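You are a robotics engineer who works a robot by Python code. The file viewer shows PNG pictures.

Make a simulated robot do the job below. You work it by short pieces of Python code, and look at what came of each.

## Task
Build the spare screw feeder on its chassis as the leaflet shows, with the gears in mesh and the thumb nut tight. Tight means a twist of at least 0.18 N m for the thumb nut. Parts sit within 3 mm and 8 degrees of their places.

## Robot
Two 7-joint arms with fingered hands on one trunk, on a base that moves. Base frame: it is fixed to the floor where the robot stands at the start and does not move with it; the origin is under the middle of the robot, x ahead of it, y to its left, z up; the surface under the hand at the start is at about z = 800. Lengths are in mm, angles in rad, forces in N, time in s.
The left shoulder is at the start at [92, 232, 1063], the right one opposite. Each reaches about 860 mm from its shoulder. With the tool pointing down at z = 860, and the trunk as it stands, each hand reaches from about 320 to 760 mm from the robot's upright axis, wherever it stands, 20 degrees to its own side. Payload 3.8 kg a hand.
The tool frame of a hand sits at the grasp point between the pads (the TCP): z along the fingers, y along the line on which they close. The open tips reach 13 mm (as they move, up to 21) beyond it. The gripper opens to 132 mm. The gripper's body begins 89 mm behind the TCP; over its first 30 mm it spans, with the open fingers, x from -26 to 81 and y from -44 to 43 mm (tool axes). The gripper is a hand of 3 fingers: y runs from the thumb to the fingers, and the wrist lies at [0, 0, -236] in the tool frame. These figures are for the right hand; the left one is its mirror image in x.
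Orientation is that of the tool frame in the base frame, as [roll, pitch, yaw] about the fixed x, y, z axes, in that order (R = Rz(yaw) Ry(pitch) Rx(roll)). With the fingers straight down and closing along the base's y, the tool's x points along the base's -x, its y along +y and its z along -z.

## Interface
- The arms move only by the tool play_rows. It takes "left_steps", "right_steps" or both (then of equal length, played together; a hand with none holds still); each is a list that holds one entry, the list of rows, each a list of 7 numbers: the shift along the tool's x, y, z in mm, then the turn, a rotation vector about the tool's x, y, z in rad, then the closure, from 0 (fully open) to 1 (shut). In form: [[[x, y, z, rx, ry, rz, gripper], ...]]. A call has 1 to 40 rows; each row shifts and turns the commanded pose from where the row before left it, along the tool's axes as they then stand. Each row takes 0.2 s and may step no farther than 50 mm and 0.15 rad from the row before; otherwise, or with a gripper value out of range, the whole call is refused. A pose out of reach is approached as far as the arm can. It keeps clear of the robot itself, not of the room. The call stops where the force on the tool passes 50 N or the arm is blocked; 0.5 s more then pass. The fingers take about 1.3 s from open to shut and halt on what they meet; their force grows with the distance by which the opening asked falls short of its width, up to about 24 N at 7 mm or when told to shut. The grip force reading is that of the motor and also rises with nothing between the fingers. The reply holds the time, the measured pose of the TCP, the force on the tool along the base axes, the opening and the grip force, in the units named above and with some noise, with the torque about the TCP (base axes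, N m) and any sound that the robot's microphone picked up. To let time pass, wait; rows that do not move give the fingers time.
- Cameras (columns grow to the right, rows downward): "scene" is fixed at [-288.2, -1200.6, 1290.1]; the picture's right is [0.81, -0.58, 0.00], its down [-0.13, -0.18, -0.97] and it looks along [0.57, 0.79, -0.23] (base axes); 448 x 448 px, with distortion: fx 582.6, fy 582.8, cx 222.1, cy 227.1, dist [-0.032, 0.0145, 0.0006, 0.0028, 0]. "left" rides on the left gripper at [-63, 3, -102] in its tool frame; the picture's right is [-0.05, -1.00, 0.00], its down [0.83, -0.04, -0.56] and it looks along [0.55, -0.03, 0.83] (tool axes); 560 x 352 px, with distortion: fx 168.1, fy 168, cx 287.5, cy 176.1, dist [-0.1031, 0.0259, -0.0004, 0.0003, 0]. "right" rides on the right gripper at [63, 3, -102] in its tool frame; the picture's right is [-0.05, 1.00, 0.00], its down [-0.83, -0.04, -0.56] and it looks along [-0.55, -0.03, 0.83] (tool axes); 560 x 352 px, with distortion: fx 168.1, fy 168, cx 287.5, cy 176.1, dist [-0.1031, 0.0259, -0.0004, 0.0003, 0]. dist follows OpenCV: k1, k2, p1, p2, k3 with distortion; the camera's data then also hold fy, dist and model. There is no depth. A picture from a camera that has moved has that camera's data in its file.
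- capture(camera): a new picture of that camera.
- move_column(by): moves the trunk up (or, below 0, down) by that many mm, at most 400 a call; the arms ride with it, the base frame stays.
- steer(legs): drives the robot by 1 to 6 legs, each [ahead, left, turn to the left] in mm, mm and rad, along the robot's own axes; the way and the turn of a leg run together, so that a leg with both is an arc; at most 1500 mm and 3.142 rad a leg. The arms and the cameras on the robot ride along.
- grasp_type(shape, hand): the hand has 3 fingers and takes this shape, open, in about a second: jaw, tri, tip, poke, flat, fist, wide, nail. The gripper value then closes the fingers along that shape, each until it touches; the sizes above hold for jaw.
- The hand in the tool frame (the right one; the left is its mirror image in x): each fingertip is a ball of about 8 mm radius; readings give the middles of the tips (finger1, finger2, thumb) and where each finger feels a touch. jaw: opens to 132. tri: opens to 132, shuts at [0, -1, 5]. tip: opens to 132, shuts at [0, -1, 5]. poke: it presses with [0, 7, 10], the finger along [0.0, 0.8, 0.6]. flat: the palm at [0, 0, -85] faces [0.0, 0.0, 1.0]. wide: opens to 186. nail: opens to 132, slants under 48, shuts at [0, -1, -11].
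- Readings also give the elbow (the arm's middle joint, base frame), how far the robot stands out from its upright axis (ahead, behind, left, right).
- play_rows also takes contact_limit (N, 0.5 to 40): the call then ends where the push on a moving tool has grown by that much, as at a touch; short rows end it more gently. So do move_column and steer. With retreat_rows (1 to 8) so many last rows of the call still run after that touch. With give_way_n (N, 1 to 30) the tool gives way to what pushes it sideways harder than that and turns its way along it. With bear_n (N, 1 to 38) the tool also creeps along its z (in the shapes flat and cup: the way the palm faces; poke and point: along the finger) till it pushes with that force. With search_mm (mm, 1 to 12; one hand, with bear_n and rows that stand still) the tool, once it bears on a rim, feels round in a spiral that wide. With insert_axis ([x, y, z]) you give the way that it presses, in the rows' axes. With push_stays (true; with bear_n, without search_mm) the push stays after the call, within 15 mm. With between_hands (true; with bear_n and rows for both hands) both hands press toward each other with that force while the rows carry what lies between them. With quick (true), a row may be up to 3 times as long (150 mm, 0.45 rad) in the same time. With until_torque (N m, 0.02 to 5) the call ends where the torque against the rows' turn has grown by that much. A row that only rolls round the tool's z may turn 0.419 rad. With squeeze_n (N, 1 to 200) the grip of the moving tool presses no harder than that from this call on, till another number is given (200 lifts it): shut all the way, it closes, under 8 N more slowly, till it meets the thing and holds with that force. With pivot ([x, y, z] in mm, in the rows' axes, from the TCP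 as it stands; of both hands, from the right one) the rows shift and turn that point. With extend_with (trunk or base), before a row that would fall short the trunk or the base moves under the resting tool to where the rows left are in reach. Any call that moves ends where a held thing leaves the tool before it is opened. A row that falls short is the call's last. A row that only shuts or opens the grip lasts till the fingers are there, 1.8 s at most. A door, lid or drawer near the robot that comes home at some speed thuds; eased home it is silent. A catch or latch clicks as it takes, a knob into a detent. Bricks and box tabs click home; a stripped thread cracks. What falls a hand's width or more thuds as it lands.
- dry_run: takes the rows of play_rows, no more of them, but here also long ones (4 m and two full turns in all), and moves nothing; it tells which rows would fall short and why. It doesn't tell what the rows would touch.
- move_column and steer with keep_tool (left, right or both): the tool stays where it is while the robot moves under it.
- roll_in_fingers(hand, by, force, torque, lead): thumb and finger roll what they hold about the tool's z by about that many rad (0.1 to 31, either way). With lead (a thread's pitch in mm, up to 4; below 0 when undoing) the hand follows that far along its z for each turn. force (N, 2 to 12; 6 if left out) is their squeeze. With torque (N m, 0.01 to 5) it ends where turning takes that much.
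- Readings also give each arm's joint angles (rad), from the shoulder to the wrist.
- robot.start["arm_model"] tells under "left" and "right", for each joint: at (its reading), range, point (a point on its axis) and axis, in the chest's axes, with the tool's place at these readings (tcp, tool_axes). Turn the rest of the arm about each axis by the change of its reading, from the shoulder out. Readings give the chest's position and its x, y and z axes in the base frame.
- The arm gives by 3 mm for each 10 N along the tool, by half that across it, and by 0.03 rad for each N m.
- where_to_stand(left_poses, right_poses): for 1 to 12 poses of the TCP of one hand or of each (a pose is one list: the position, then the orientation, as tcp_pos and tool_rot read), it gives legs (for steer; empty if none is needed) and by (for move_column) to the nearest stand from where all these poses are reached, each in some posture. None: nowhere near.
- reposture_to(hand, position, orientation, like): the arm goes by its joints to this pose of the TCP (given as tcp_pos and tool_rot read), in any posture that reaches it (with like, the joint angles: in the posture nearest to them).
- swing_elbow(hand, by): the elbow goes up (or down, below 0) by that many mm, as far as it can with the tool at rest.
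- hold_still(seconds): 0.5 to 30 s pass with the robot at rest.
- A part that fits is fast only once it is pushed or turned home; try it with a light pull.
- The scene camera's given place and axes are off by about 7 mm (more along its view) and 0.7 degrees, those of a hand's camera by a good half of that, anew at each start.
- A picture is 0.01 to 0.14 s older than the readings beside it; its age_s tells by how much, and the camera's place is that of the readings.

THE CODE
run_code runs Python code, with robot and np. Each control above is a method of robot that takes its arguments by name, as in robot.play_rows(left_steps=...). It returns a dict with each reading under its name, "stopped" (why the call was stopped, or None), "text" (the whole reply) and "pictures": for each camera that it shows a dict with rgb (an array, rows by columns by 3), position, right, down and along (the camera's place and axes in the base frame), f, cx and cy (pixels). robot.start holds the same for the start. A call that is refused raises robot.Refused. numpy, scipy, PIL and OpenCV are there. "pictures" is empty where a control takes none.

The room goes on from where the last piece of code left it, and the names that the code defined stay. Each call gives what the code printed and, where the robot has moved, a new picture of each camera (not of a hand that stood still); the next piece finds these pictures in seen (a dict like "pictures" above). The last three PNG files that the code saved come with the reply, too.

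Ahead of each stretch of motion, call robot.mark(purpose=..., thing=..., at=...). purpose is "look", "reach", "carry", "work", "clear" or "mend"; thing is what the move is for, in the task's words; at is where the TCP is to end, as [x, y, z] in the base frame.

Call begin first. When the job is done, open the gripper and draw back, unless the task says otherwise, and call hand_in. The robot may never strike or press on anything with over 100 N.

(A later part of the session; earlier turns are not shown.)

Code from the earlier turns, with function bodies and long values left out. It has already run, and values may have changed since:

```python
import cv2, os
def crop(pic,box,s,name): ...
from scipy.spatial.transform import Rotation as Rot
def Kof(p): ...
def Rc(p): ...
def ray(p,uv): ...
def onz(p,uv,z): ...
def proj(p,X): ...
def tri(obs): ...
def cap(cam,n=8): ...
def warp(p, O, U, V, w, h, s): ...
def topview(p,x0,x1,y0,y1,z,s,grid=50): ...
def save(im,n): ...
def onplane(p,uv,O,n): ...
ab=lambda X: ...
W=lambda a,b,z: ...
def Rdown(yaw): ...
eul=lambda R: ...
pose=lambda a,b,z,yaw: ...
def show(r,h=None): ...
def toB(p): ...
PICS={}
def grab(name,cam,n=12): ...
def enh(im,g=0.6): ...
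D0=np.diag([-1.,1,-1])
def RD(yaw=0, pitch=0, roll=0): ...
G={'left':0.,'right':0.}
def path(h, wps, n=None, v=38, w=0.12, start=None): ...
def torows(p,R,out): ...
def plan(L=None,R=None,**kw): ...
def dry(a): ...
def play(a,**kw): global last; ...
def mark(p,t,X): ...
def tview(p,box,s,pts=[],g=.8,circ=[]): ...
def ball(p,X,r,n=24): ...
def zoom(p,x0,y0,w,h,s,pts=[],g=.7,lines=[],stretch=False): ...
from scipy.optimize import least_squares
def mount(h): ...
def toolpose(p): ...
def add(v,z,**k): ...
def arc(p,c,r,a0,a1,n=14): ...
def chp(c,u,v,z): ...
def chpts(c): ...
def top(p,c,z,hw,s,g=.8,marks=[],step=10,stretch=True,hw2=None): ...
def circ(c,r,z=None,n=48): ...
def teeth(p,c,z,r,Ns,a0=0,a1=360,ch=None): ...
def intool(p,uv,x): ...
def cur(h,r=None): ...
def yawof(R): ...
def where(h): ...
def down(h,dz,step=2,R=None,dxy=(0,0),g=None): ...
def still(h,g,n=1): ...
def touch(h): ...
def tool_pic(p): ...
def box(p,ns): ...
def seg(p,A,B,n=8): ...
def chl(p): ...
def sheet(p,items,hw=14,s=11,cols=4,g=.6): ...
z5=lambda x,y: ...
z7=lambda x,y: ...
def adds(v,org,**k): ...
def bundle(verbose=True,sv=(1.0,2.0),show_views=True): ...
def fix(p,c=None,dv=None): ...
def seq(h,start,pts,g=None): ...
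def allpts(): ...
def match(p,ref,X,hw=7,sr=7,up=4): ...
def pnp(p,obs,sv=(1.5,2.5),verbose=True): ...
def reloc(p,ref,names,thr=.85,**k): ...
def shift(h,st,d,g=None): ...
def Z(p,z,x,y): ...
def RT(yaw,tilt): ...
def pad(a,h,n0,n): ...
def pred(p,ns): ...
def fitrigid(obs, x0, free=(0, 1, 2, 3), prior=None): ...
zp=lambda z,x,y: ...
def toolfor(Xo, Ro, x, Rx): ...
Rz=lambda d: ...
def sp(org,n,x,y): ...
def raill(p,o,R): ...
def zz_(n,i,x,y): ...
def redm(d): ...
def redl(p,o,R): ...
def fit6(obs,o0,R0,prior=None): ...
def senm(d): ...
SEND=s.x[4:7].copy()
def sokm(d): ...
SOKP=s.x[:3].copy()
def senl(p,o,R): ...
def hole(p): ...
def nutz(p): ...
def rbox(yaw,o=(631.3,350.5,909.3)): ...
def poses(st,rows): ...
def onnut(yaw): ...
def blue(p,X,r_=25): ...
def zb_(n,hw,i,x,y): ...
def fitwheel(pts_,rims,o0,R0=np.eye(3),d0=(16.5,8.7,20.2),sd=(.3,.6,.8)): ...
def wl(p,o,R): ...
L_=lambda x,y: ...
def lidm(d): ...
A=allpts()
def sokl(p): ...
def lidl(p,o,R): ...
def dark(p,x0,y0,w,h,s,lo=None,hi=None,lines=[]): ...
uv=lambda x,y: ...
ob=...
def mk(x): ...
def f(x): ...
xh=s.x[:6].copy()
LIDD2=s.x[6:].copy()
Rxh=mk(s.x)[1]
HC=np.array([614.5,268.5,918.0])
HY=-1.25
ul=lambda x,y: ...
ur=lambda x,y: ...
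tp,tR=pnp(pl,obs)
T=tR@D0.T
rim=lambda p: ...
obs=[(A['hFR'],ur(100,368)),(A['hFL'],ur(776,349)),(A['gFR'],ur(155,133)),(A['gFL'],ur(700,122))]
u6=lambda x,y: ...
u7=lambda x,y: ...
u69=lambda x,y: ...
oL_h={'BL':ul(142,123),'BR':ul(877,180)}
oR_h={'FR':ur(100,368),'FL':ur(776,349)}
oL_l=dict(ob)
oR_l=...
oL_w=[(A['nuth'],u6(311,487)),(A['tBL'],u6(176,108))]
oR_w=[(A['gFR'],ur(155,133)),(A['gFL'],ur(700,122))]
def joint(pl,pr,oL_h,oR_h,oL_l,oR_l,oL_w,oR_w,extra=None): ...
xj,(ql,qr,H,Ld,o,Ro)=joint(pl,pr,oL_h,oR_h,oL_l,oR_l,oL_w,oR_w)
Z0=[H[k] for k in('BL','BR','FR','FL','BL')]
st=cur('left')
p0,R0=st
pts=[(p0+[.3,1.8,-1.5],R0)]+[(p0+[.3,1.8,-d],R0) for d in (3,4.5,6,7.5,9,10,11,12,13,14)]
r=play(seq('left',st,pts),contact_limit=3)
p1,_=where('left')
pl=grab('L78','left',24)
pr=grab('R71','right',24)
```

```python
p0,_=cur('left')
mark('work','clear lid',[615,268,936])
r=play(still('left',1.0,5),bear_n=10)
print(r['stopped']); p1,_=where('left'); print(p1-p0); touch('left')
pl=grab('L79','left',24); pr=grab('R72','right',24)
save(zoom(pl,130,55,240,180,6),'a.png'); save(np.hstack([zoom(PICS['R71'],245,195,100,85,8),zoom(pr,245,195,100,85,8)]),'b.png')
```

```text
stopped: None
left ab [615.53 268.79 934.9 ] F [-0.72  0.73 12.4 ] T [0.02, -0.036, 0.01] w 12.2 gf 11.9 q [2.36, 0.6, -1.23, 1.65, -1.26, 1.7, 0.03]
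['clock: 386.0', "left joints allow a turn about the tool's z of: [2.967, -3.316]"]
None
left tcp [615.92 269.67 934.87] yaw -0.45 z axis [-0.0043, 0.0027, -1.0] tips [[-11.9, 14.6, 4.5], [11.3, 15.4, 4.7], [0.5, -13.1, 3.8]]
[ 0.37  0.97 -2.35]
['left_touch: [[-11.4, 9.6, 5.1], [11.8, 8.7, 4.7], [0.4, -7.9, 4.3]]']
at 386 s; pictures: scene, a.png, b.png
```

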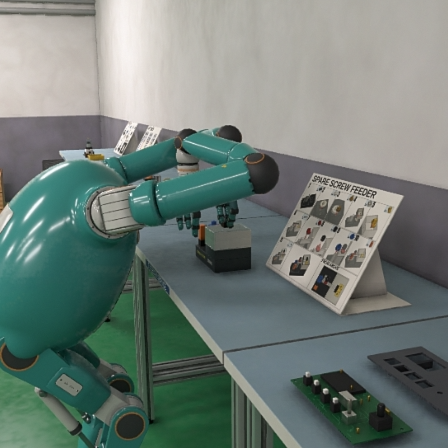

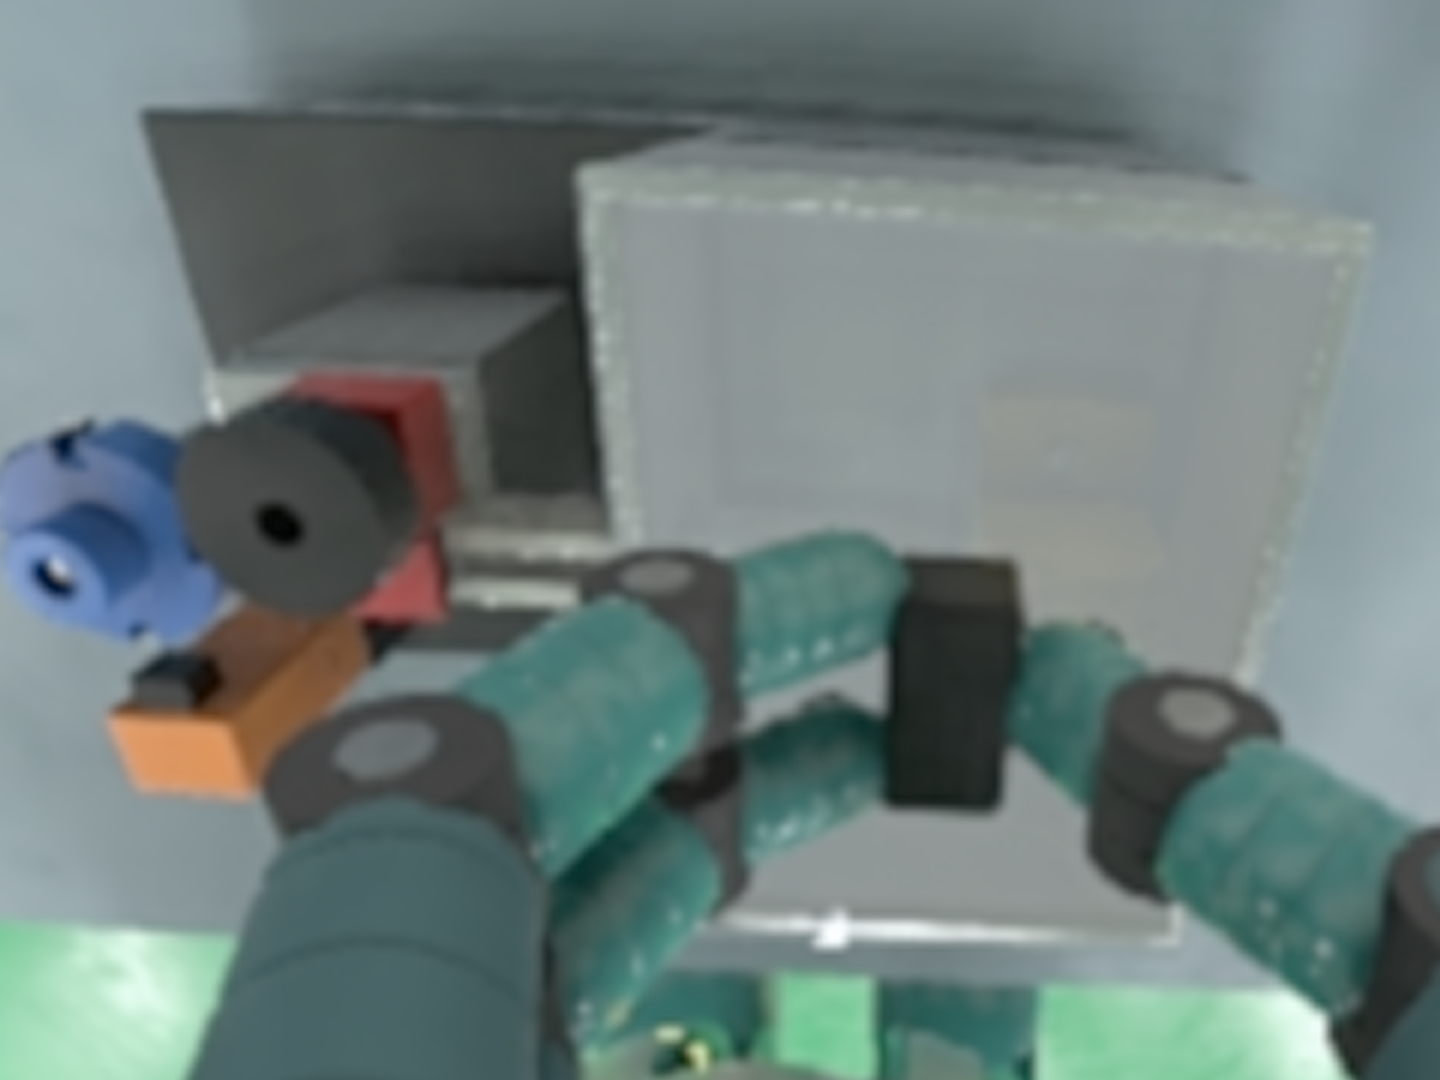

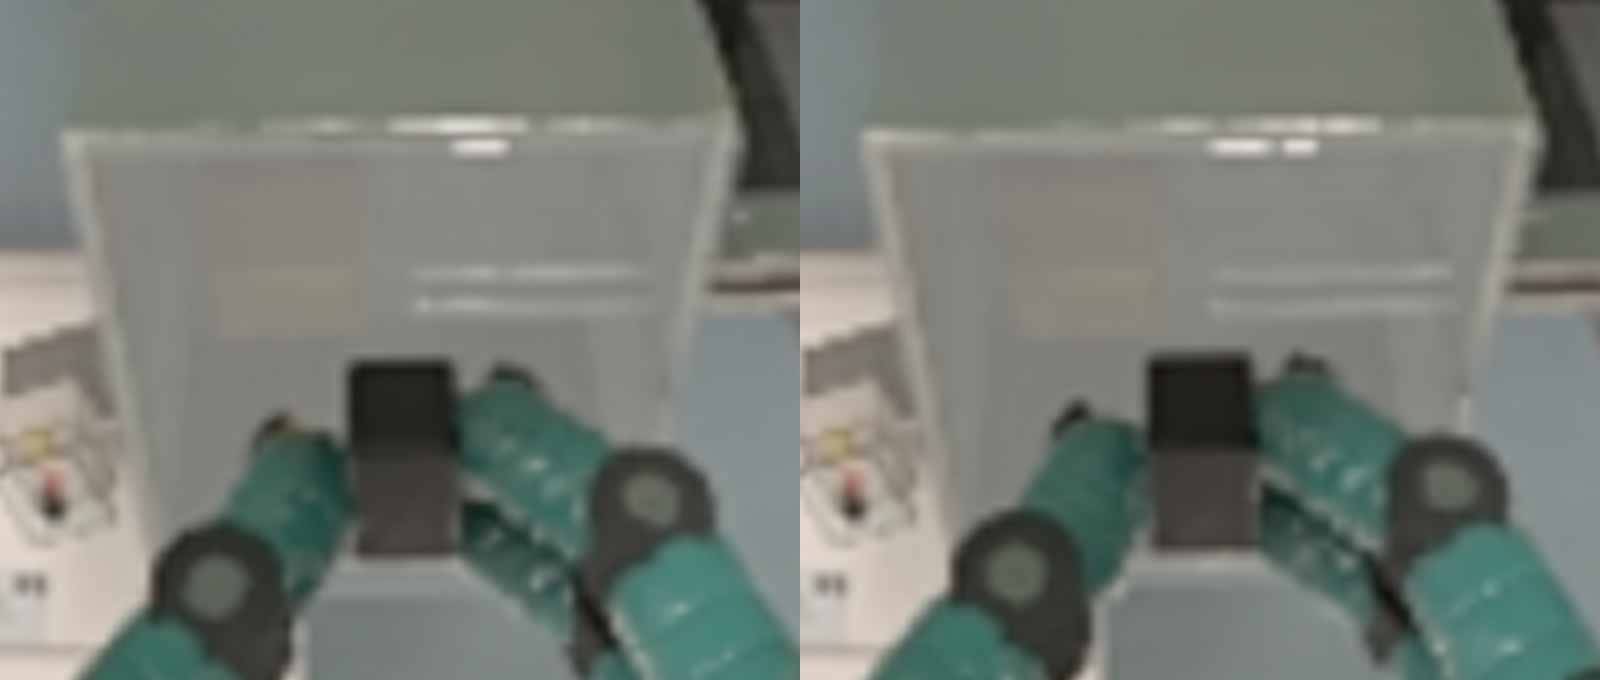

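```python
r=robot.capture(camera='left'); print(r['text'][:900])
u8=lambda x,y:np.array([245+(x-800)/8,195+y/8])
qr0=fix(pr); pr['dv']=PICS['R70']['dv']; pr['tp'],pr['tR']=PICS['R70']['tp'],PICS['R70']['tR']
for k in('position','right','down','along'): pr[k]=PICS['R70'][k]
LIDD=xj[24:]
ims=[]
for dz in (2.5,):
    o_=xj[12:15]+[0,0,dz]; ims.append(zoom(pr,245,195,100,85,12,lines=lidl(pr,o_,Rz(xj[15]))))
save(np.hstack(ims),'a.png')
```

```text
taken
at 386 s; pictures: a.png
```

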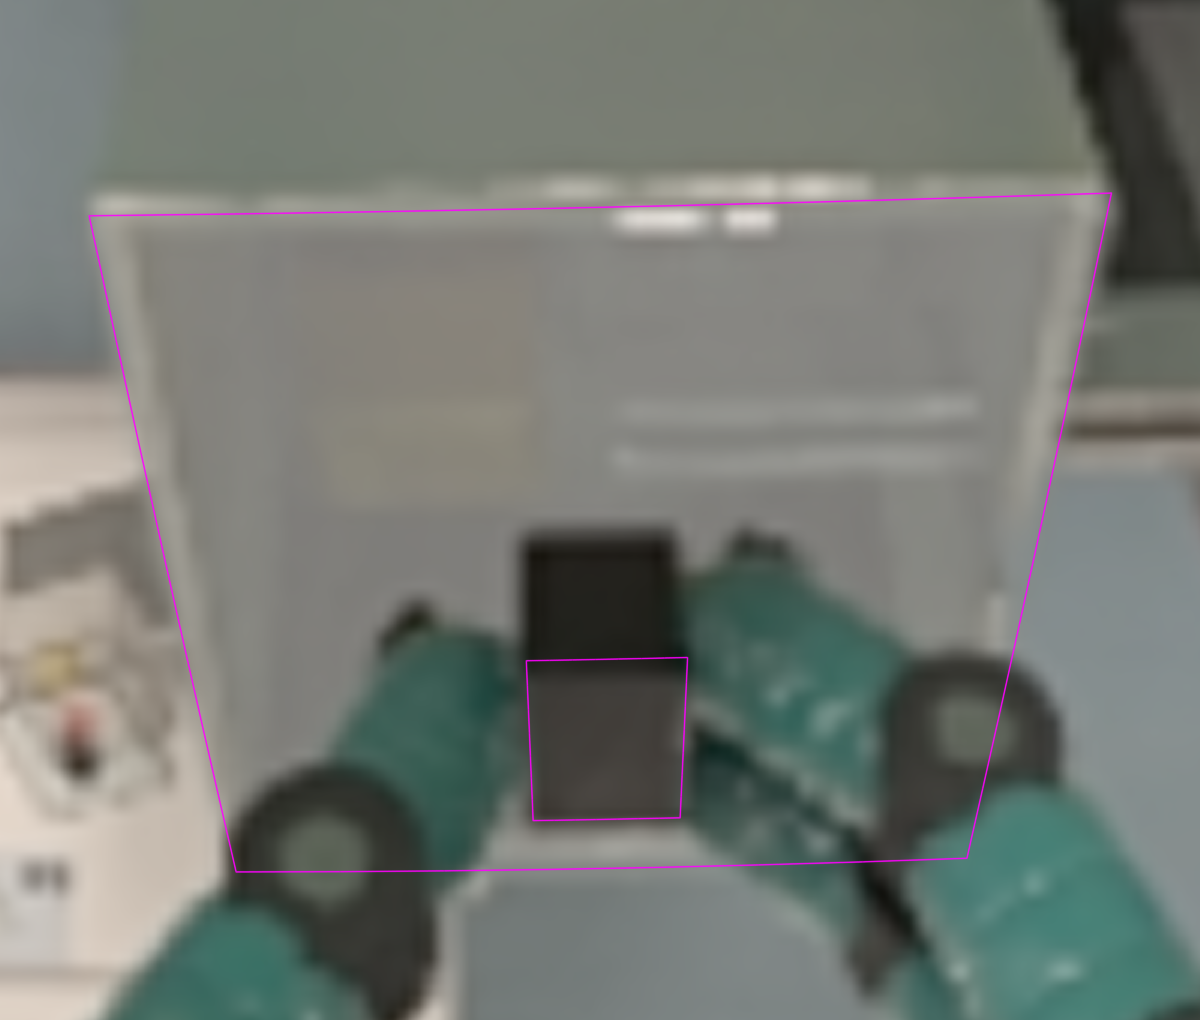

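```python
stl=cur('left'); str_=cur('right'); gl=G['left']
G['left']=.75
n=9
rl=path('left',[(stl[0]+[0,0,30],stl[1],.72),([605,320,1000],RD(0),.45),([560,500,1010],RD(0),0)],start=stl,n=n)
rr=path('right',[([465,255,975],RD(0),0)],start=str_,n=len(rl))
a={'left':[[0,0,0,0,0,0,.75]]+rl,'right':[[0,0,0,0,0,0,G['right']]]+rr}
G['left']=gl
for p_,R_,g_ in poses(stl,a['left']): print(p_.round(0),round(g_,2))
r=dry(a)
if 'every row is in reach' in r['text']:
    mark('clear','clear lid',[560,500,1010]); r=play(a); print(r['stopped']); where('left'); where('right')
    pl=grab('L80','left',24); pr=grab('R73','right',24); ps=grab('S12','scene',24)
    save(zoom(pr,220,130,170,150,7),'a.png'); save(zoom(pl,330,30,200,170,6),'b.png'); save(zoom(ps,180,200,90,85,10),'c.png')
```

```text
[616. 270. 935.] 0.75
[616. 270. 955.] 0.73
[614. 278. 980.] 0.63
[606. 315. 999.] 0.47
[ 598.  348. 1003.] 0.37
[ 590.  382. 1006.] 0.28
[ 581.  418. 1008.] 0.19
[ 572.  455. 1010.] 0.1
[ 564.  484. 1010.] 0.04
[ 560.  500. 1010.] 0.0
dry: 10 rows; every row is in reach
left fingertips at the last pose, as now bent (base frame): [[690.0, 339.0, 1002.0], [667.0, 346.0, 1002.0], [671.0, 316.0, 1003.0]]
right fingertips at the last pose, as now bent (base frame): [[518.0, 169.0, 971.0], [541.0, 161.0, 971.0], [504.0, 72.0, 972.0]]
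stopped: None
left ab [ 559.9   498.09 1007.6 ] F [-0.33 -1.03 -0.2 ] T [-0.005, 0.019, 0.0] w 131.6 gf 0.0 q [2.36, 1.34, -1.07, 2.14, -0.96, 1.82, -0.12]
right ab [465.36 253.9  977.3 ] F [0.3 0.4 0.1] T [0.007, 0.012, 0.01] w 131.9 gf 0.0 q [2.33, 0.98, -0.89, 2.35, 2.22, -1.74, 0.45]
['clock: 390.2', "left joints allow a turn about the tool's z of: [2.967, -3.316]", "right joints allow a turn about the tool's z of: [2.793, -3.665]", 'heard: snap']
None
left tcp [ 559.28  499.51 1006.19] yaw -0.04 z axis [-0.003, 0.0003, -1.0] tips [[-12.3, 72.8, 5.9], [12.7, 73.3, 5.0], [0.1, -73.0, 4.8]]
right tcp [464.44 253.67 976.34] yaw 0.12 z axis [-0.0026, 0.0005, -1.0] tips [[11.9, 73.6, 6.1], [-11.8, 74.3, 5.4], [-0.3, -74.4, 5.6]]
at 390 s; pictures: scene, right, left, a.png, b.png, c.png
```

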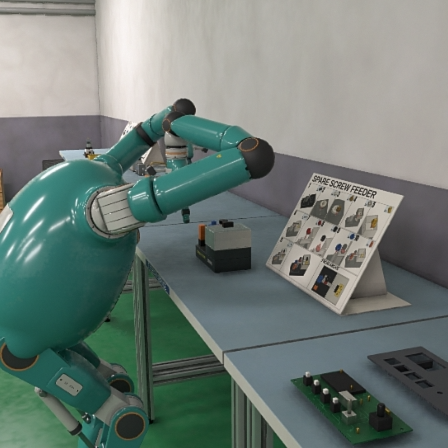

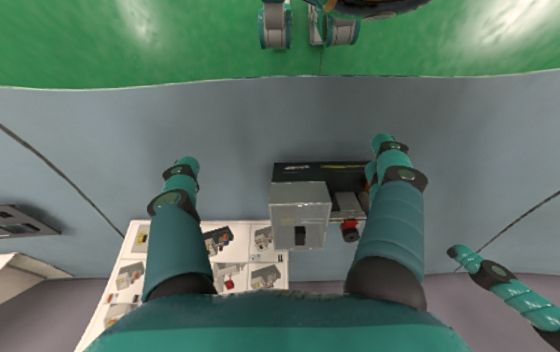

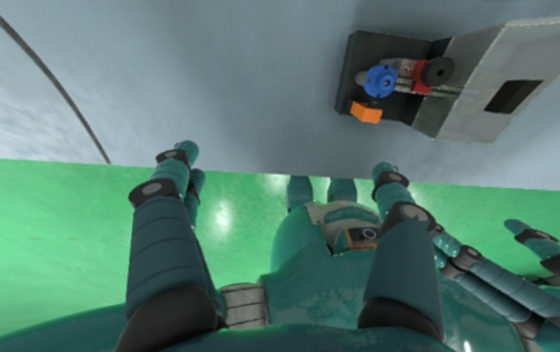

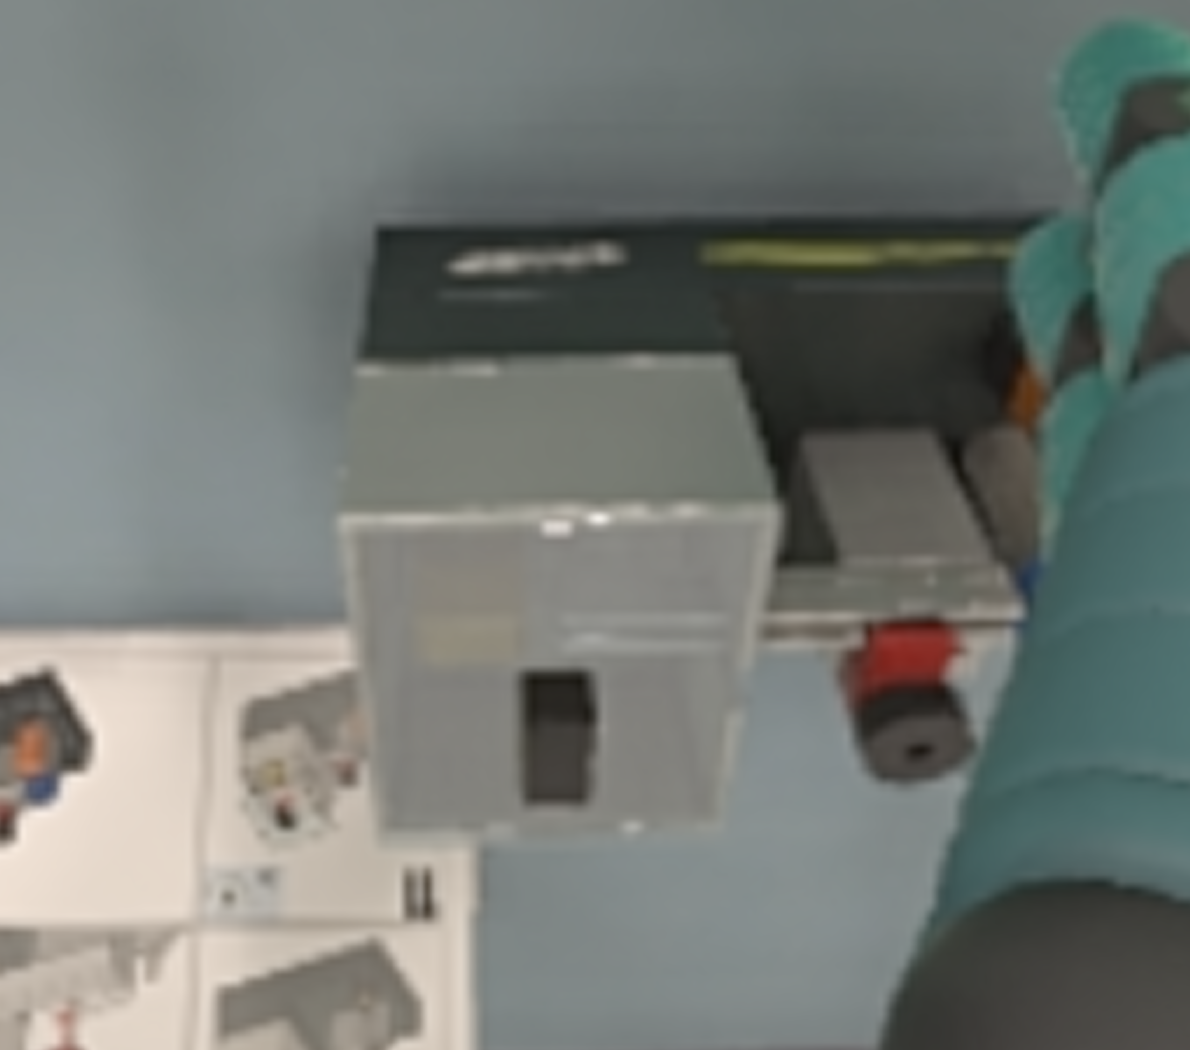

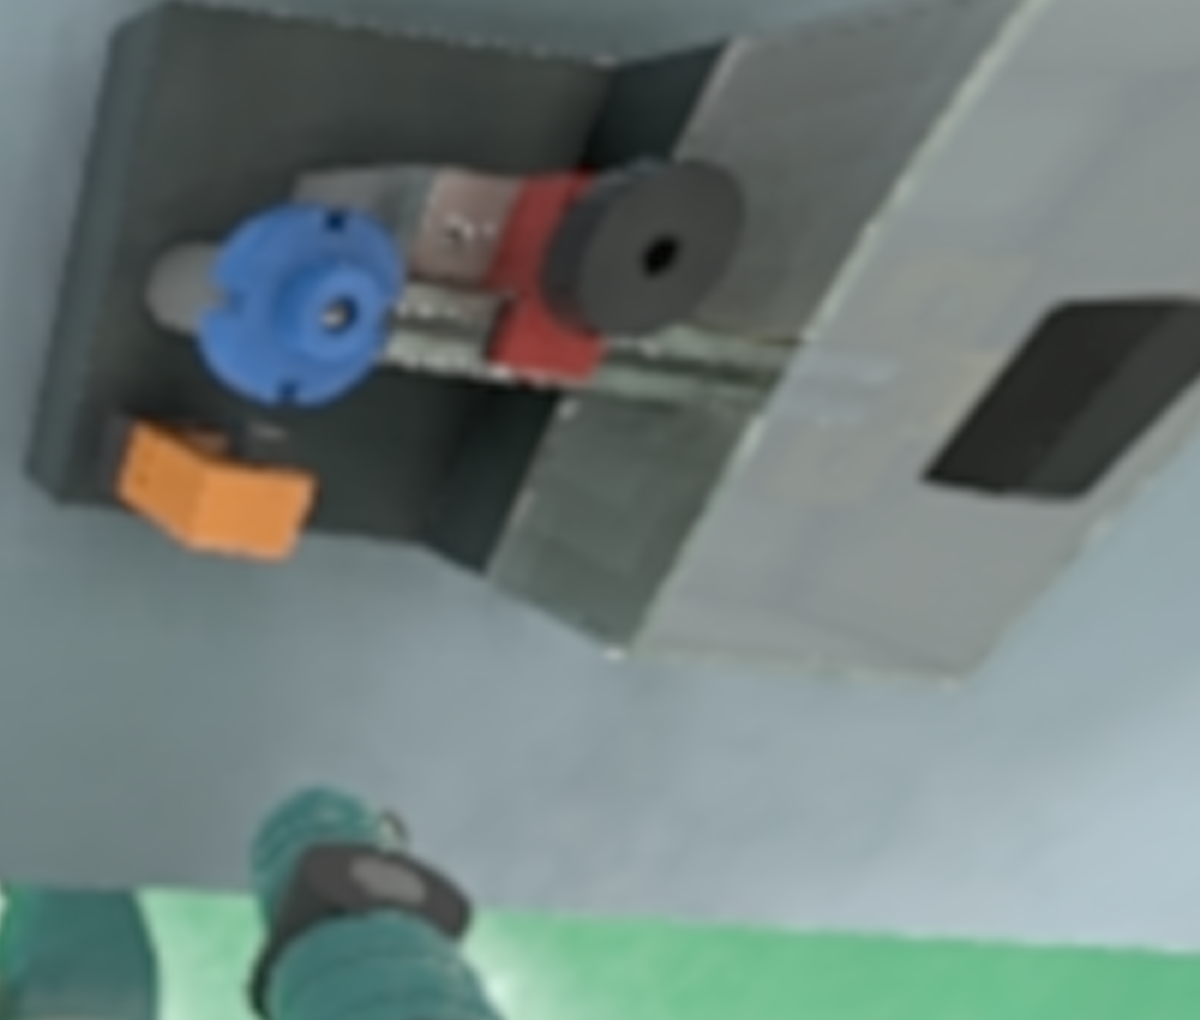

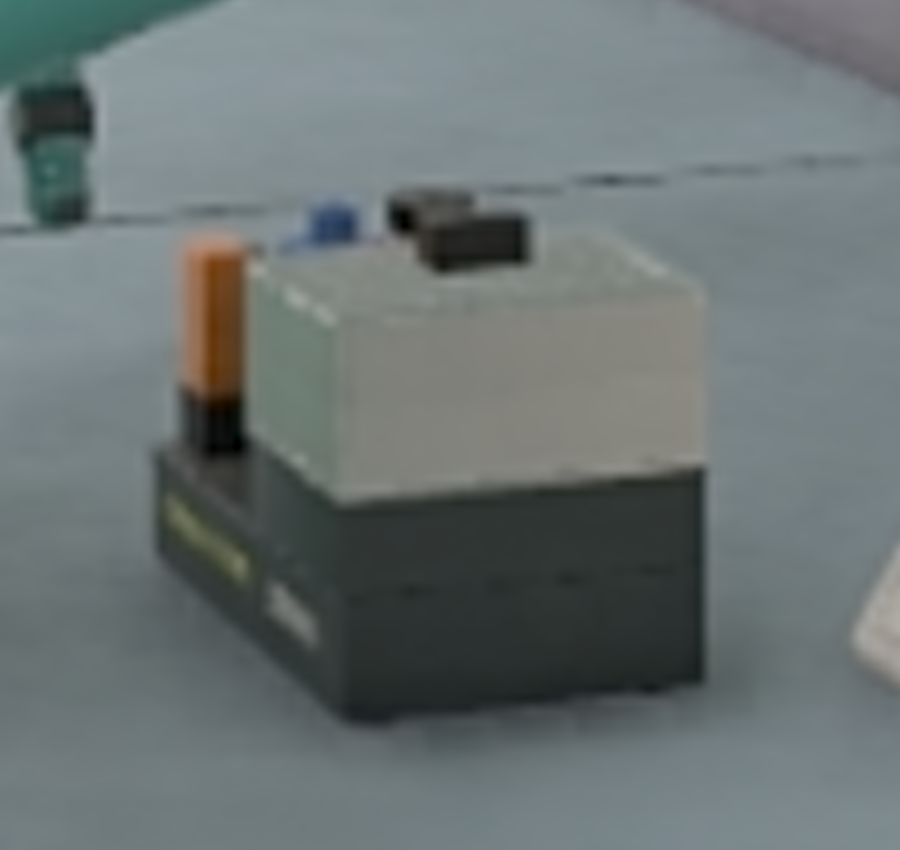

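```python
ua=lambda x,y:np.array([220+x/7,130+y/7]); ub=lambda x,y:np.array([330+x/6,30+y/6])
pnp(pr,[(A['bFR'],ua(377,229)),(A['gFR'],ua(357,363)),(A['gFL'],ua(735,353)),(H['FR'],ua(338,515)),(H['FL'],ua(783,503))])
pnp(pl,[(A['tBL'],ub(168,2)),(A['tFL'],ub(58,500)),(A['gFL'],ub(485,578)),(A['gBL'],ub(730,38)),(A['nuth'],ub(660,257)),(H['FL'],ub(622,658))])
o_=xj[12:15]+[0,0,3]; so=SOKP+[0,-.4,SEND[2]+.5]
save(np.hstack([zoom(pr,255,150,120,110,7,lines=lidl(pr,o_,Rz(xj[15]))),zoom(pl,335,20,220,128,6,lines=lidl(pl,o_,Rz(xj[15]))+senl(pl,so,Rz(-1.2)))[:, :][:770] if False else cv2.resize(zoom(pl,335,10,220,140,6,lines=lidl(pl,o_,Rz(xj[15]))+senl(pl,so,Rz(-1.2))),(1210,770))]),'a.png')
save(np.hstack([zoom(PICS['S1'],100,130,348,318,2.6),zoom(ps,100,130,348,318,2.6)]),'b.png')
save(zoom(ps,262,155,148,162,7),'c.png')
```

```text
dv [ 2.19 -0.49 -0.01  1.21  0.13 -0.97] res [[0.3, -0.5], [0.5, 0.1], [-0.4, 0.2], [-0.1, -0.1], [-0.1, 0.2]] 
 tcp [466.63 253.17 976.33] yaw 0.06 [-0.0027, 0.0017, -1.0]
dv [-0.79 -1.34  0.79 -1.86  1.85  2.73] res [[-0.1, -0.2], [0.2, 1.2], [0.0, 0.1], [0.3, 0.1], [-0.8, -0.0], [0.6, -0.5]] 
 tcp [ 558.49  498.17 1006.97] yaw 0.11 [-0.0048, -0.0015, -1.0]
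at 390 s; pictures: b.png, c.png
```

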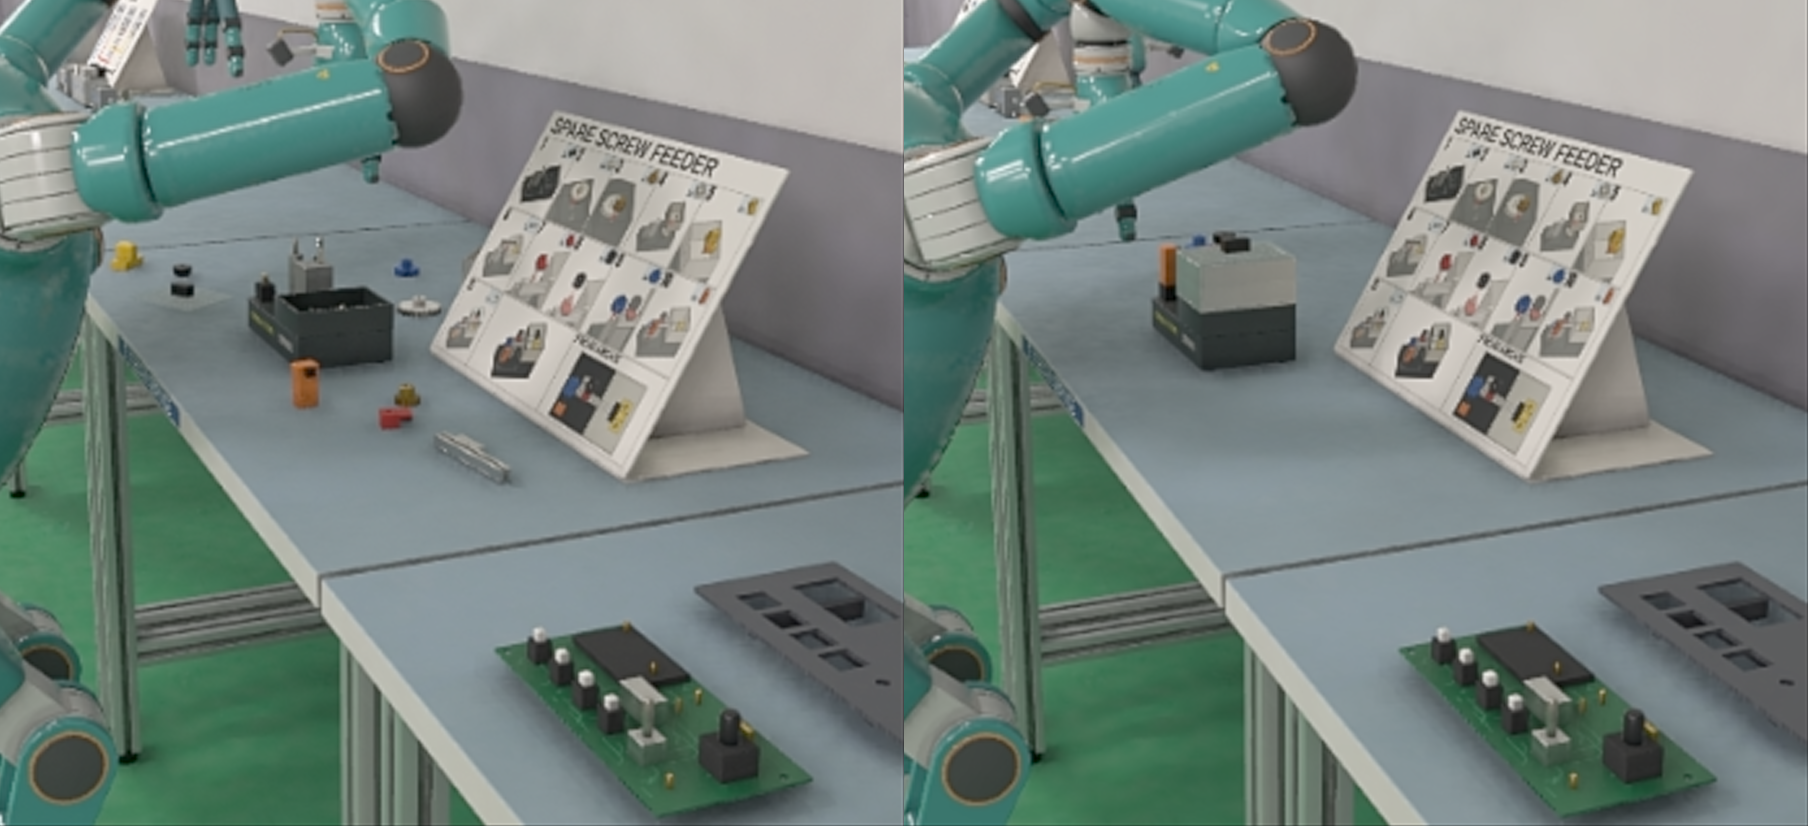

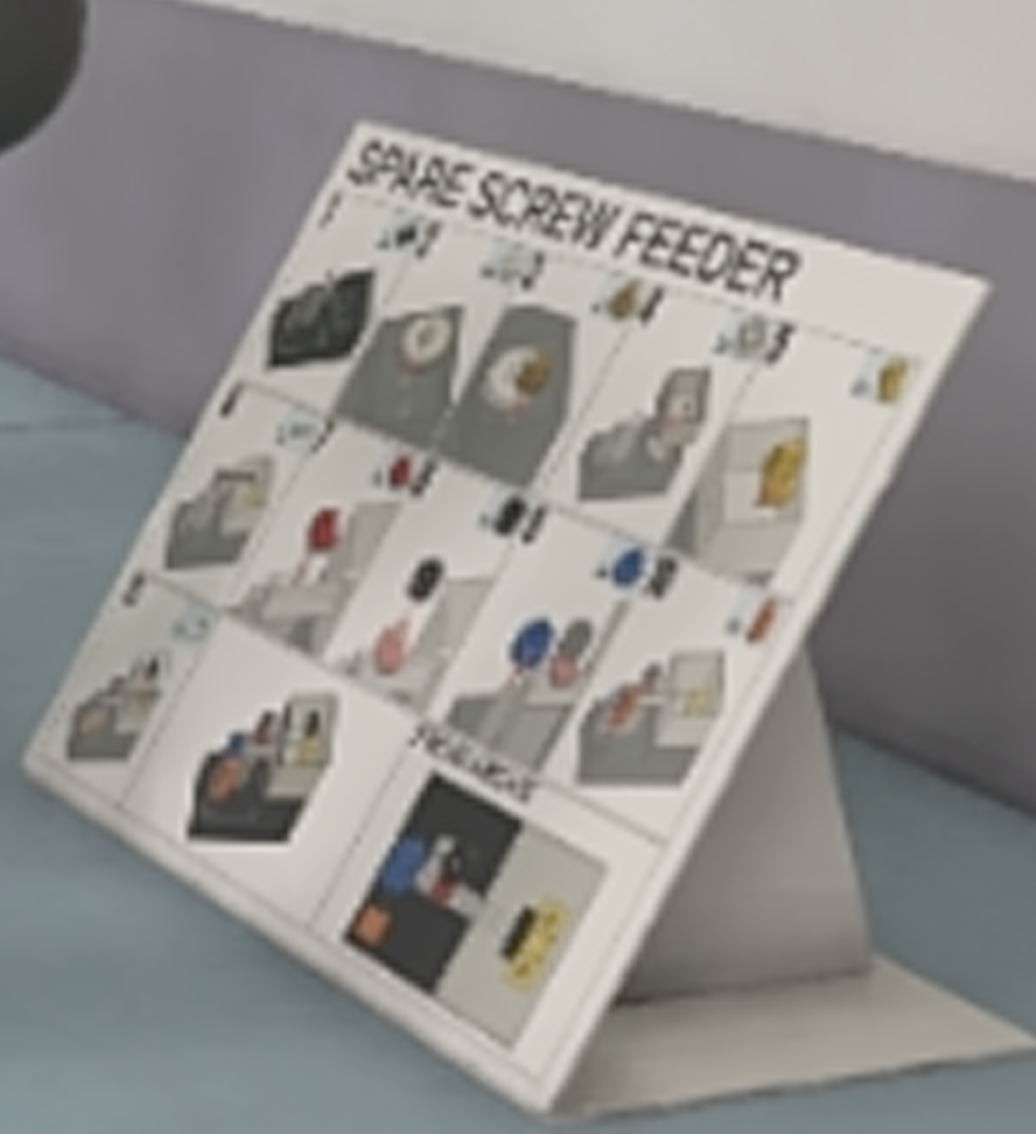

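View /tmp/a.png

```text
The path /tmp/a.png does not exist. Please provide a valid path.
```

```python
save(zoom(pr,255,150,120,110,8,lines=lidl(pr,o_,Rz(xj[15]))),'d.png')
save(zoom(pl,335,10,220,140,6,lines=lidl(pl,o_,Rz(xj[15]))+senl(pl,so,Rz(-1.2))),'e.png')
```

```text
at 390 s; pictures: d.png, e.png
```

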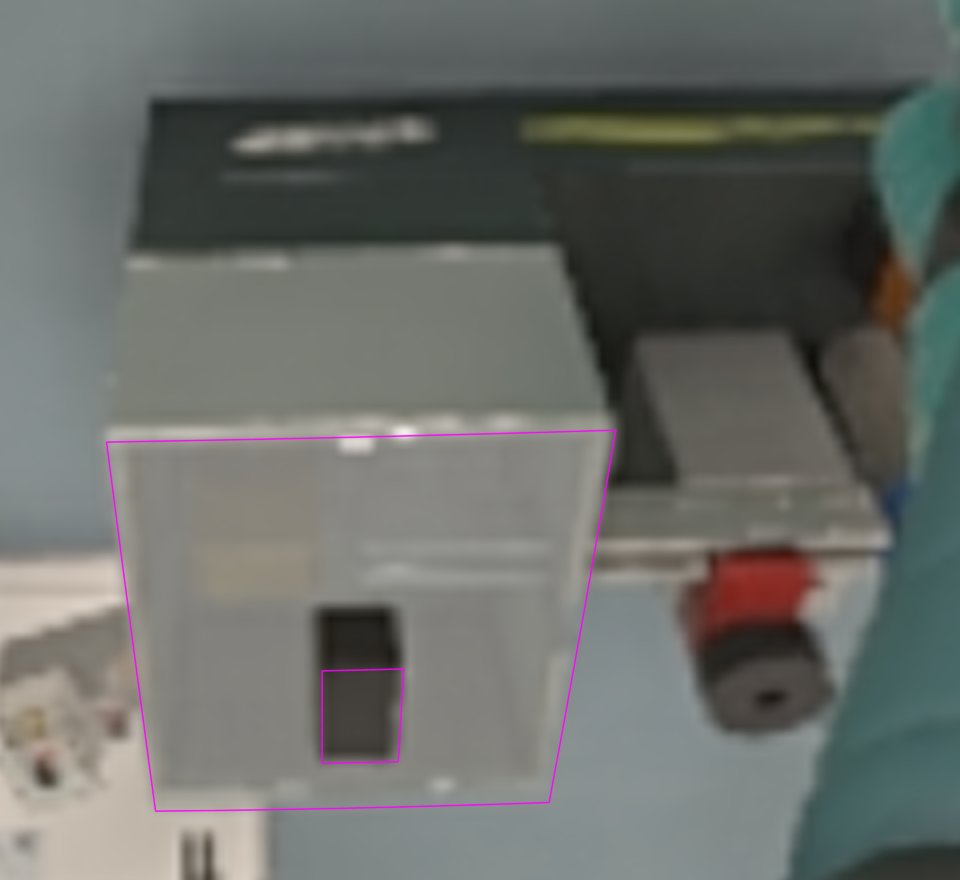

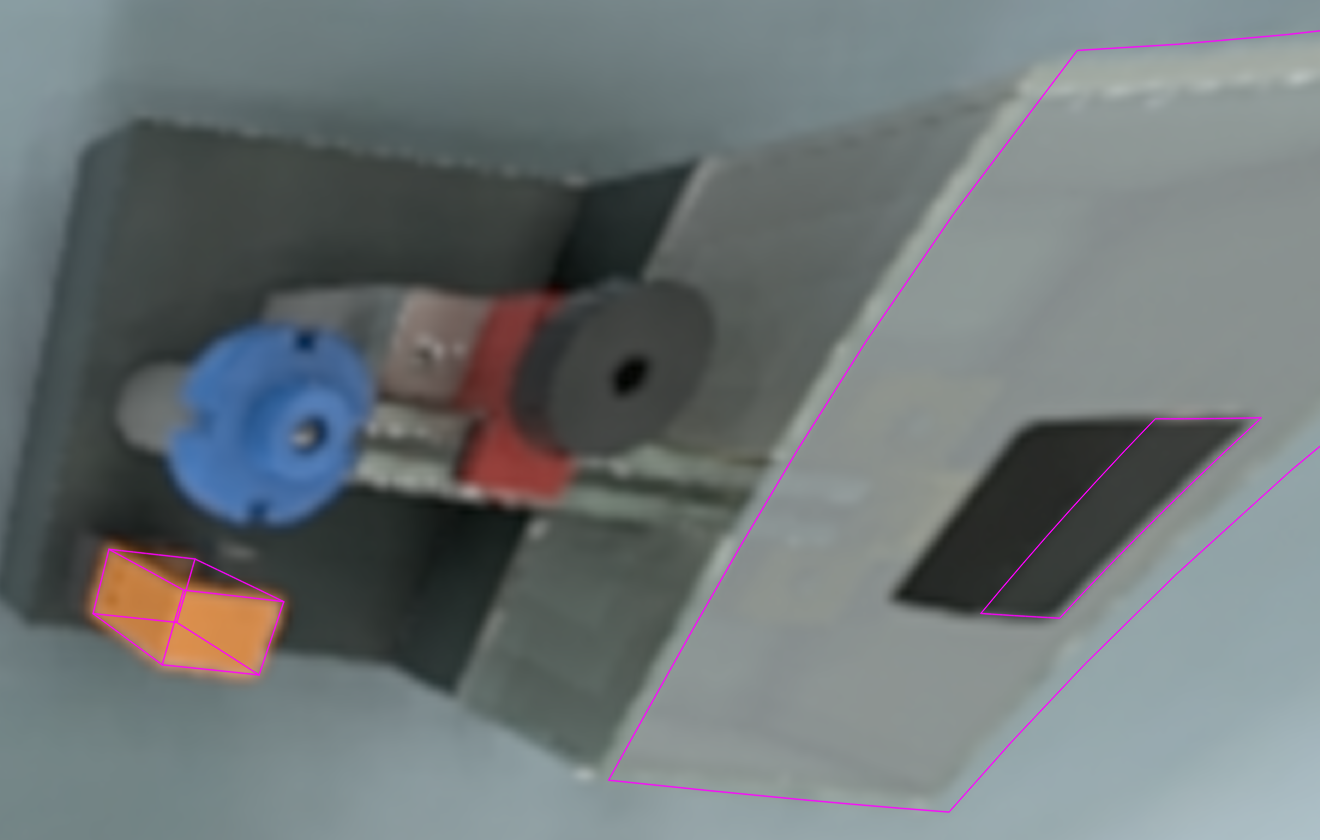

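Request:
hand_in()

```text
Handed in.
```

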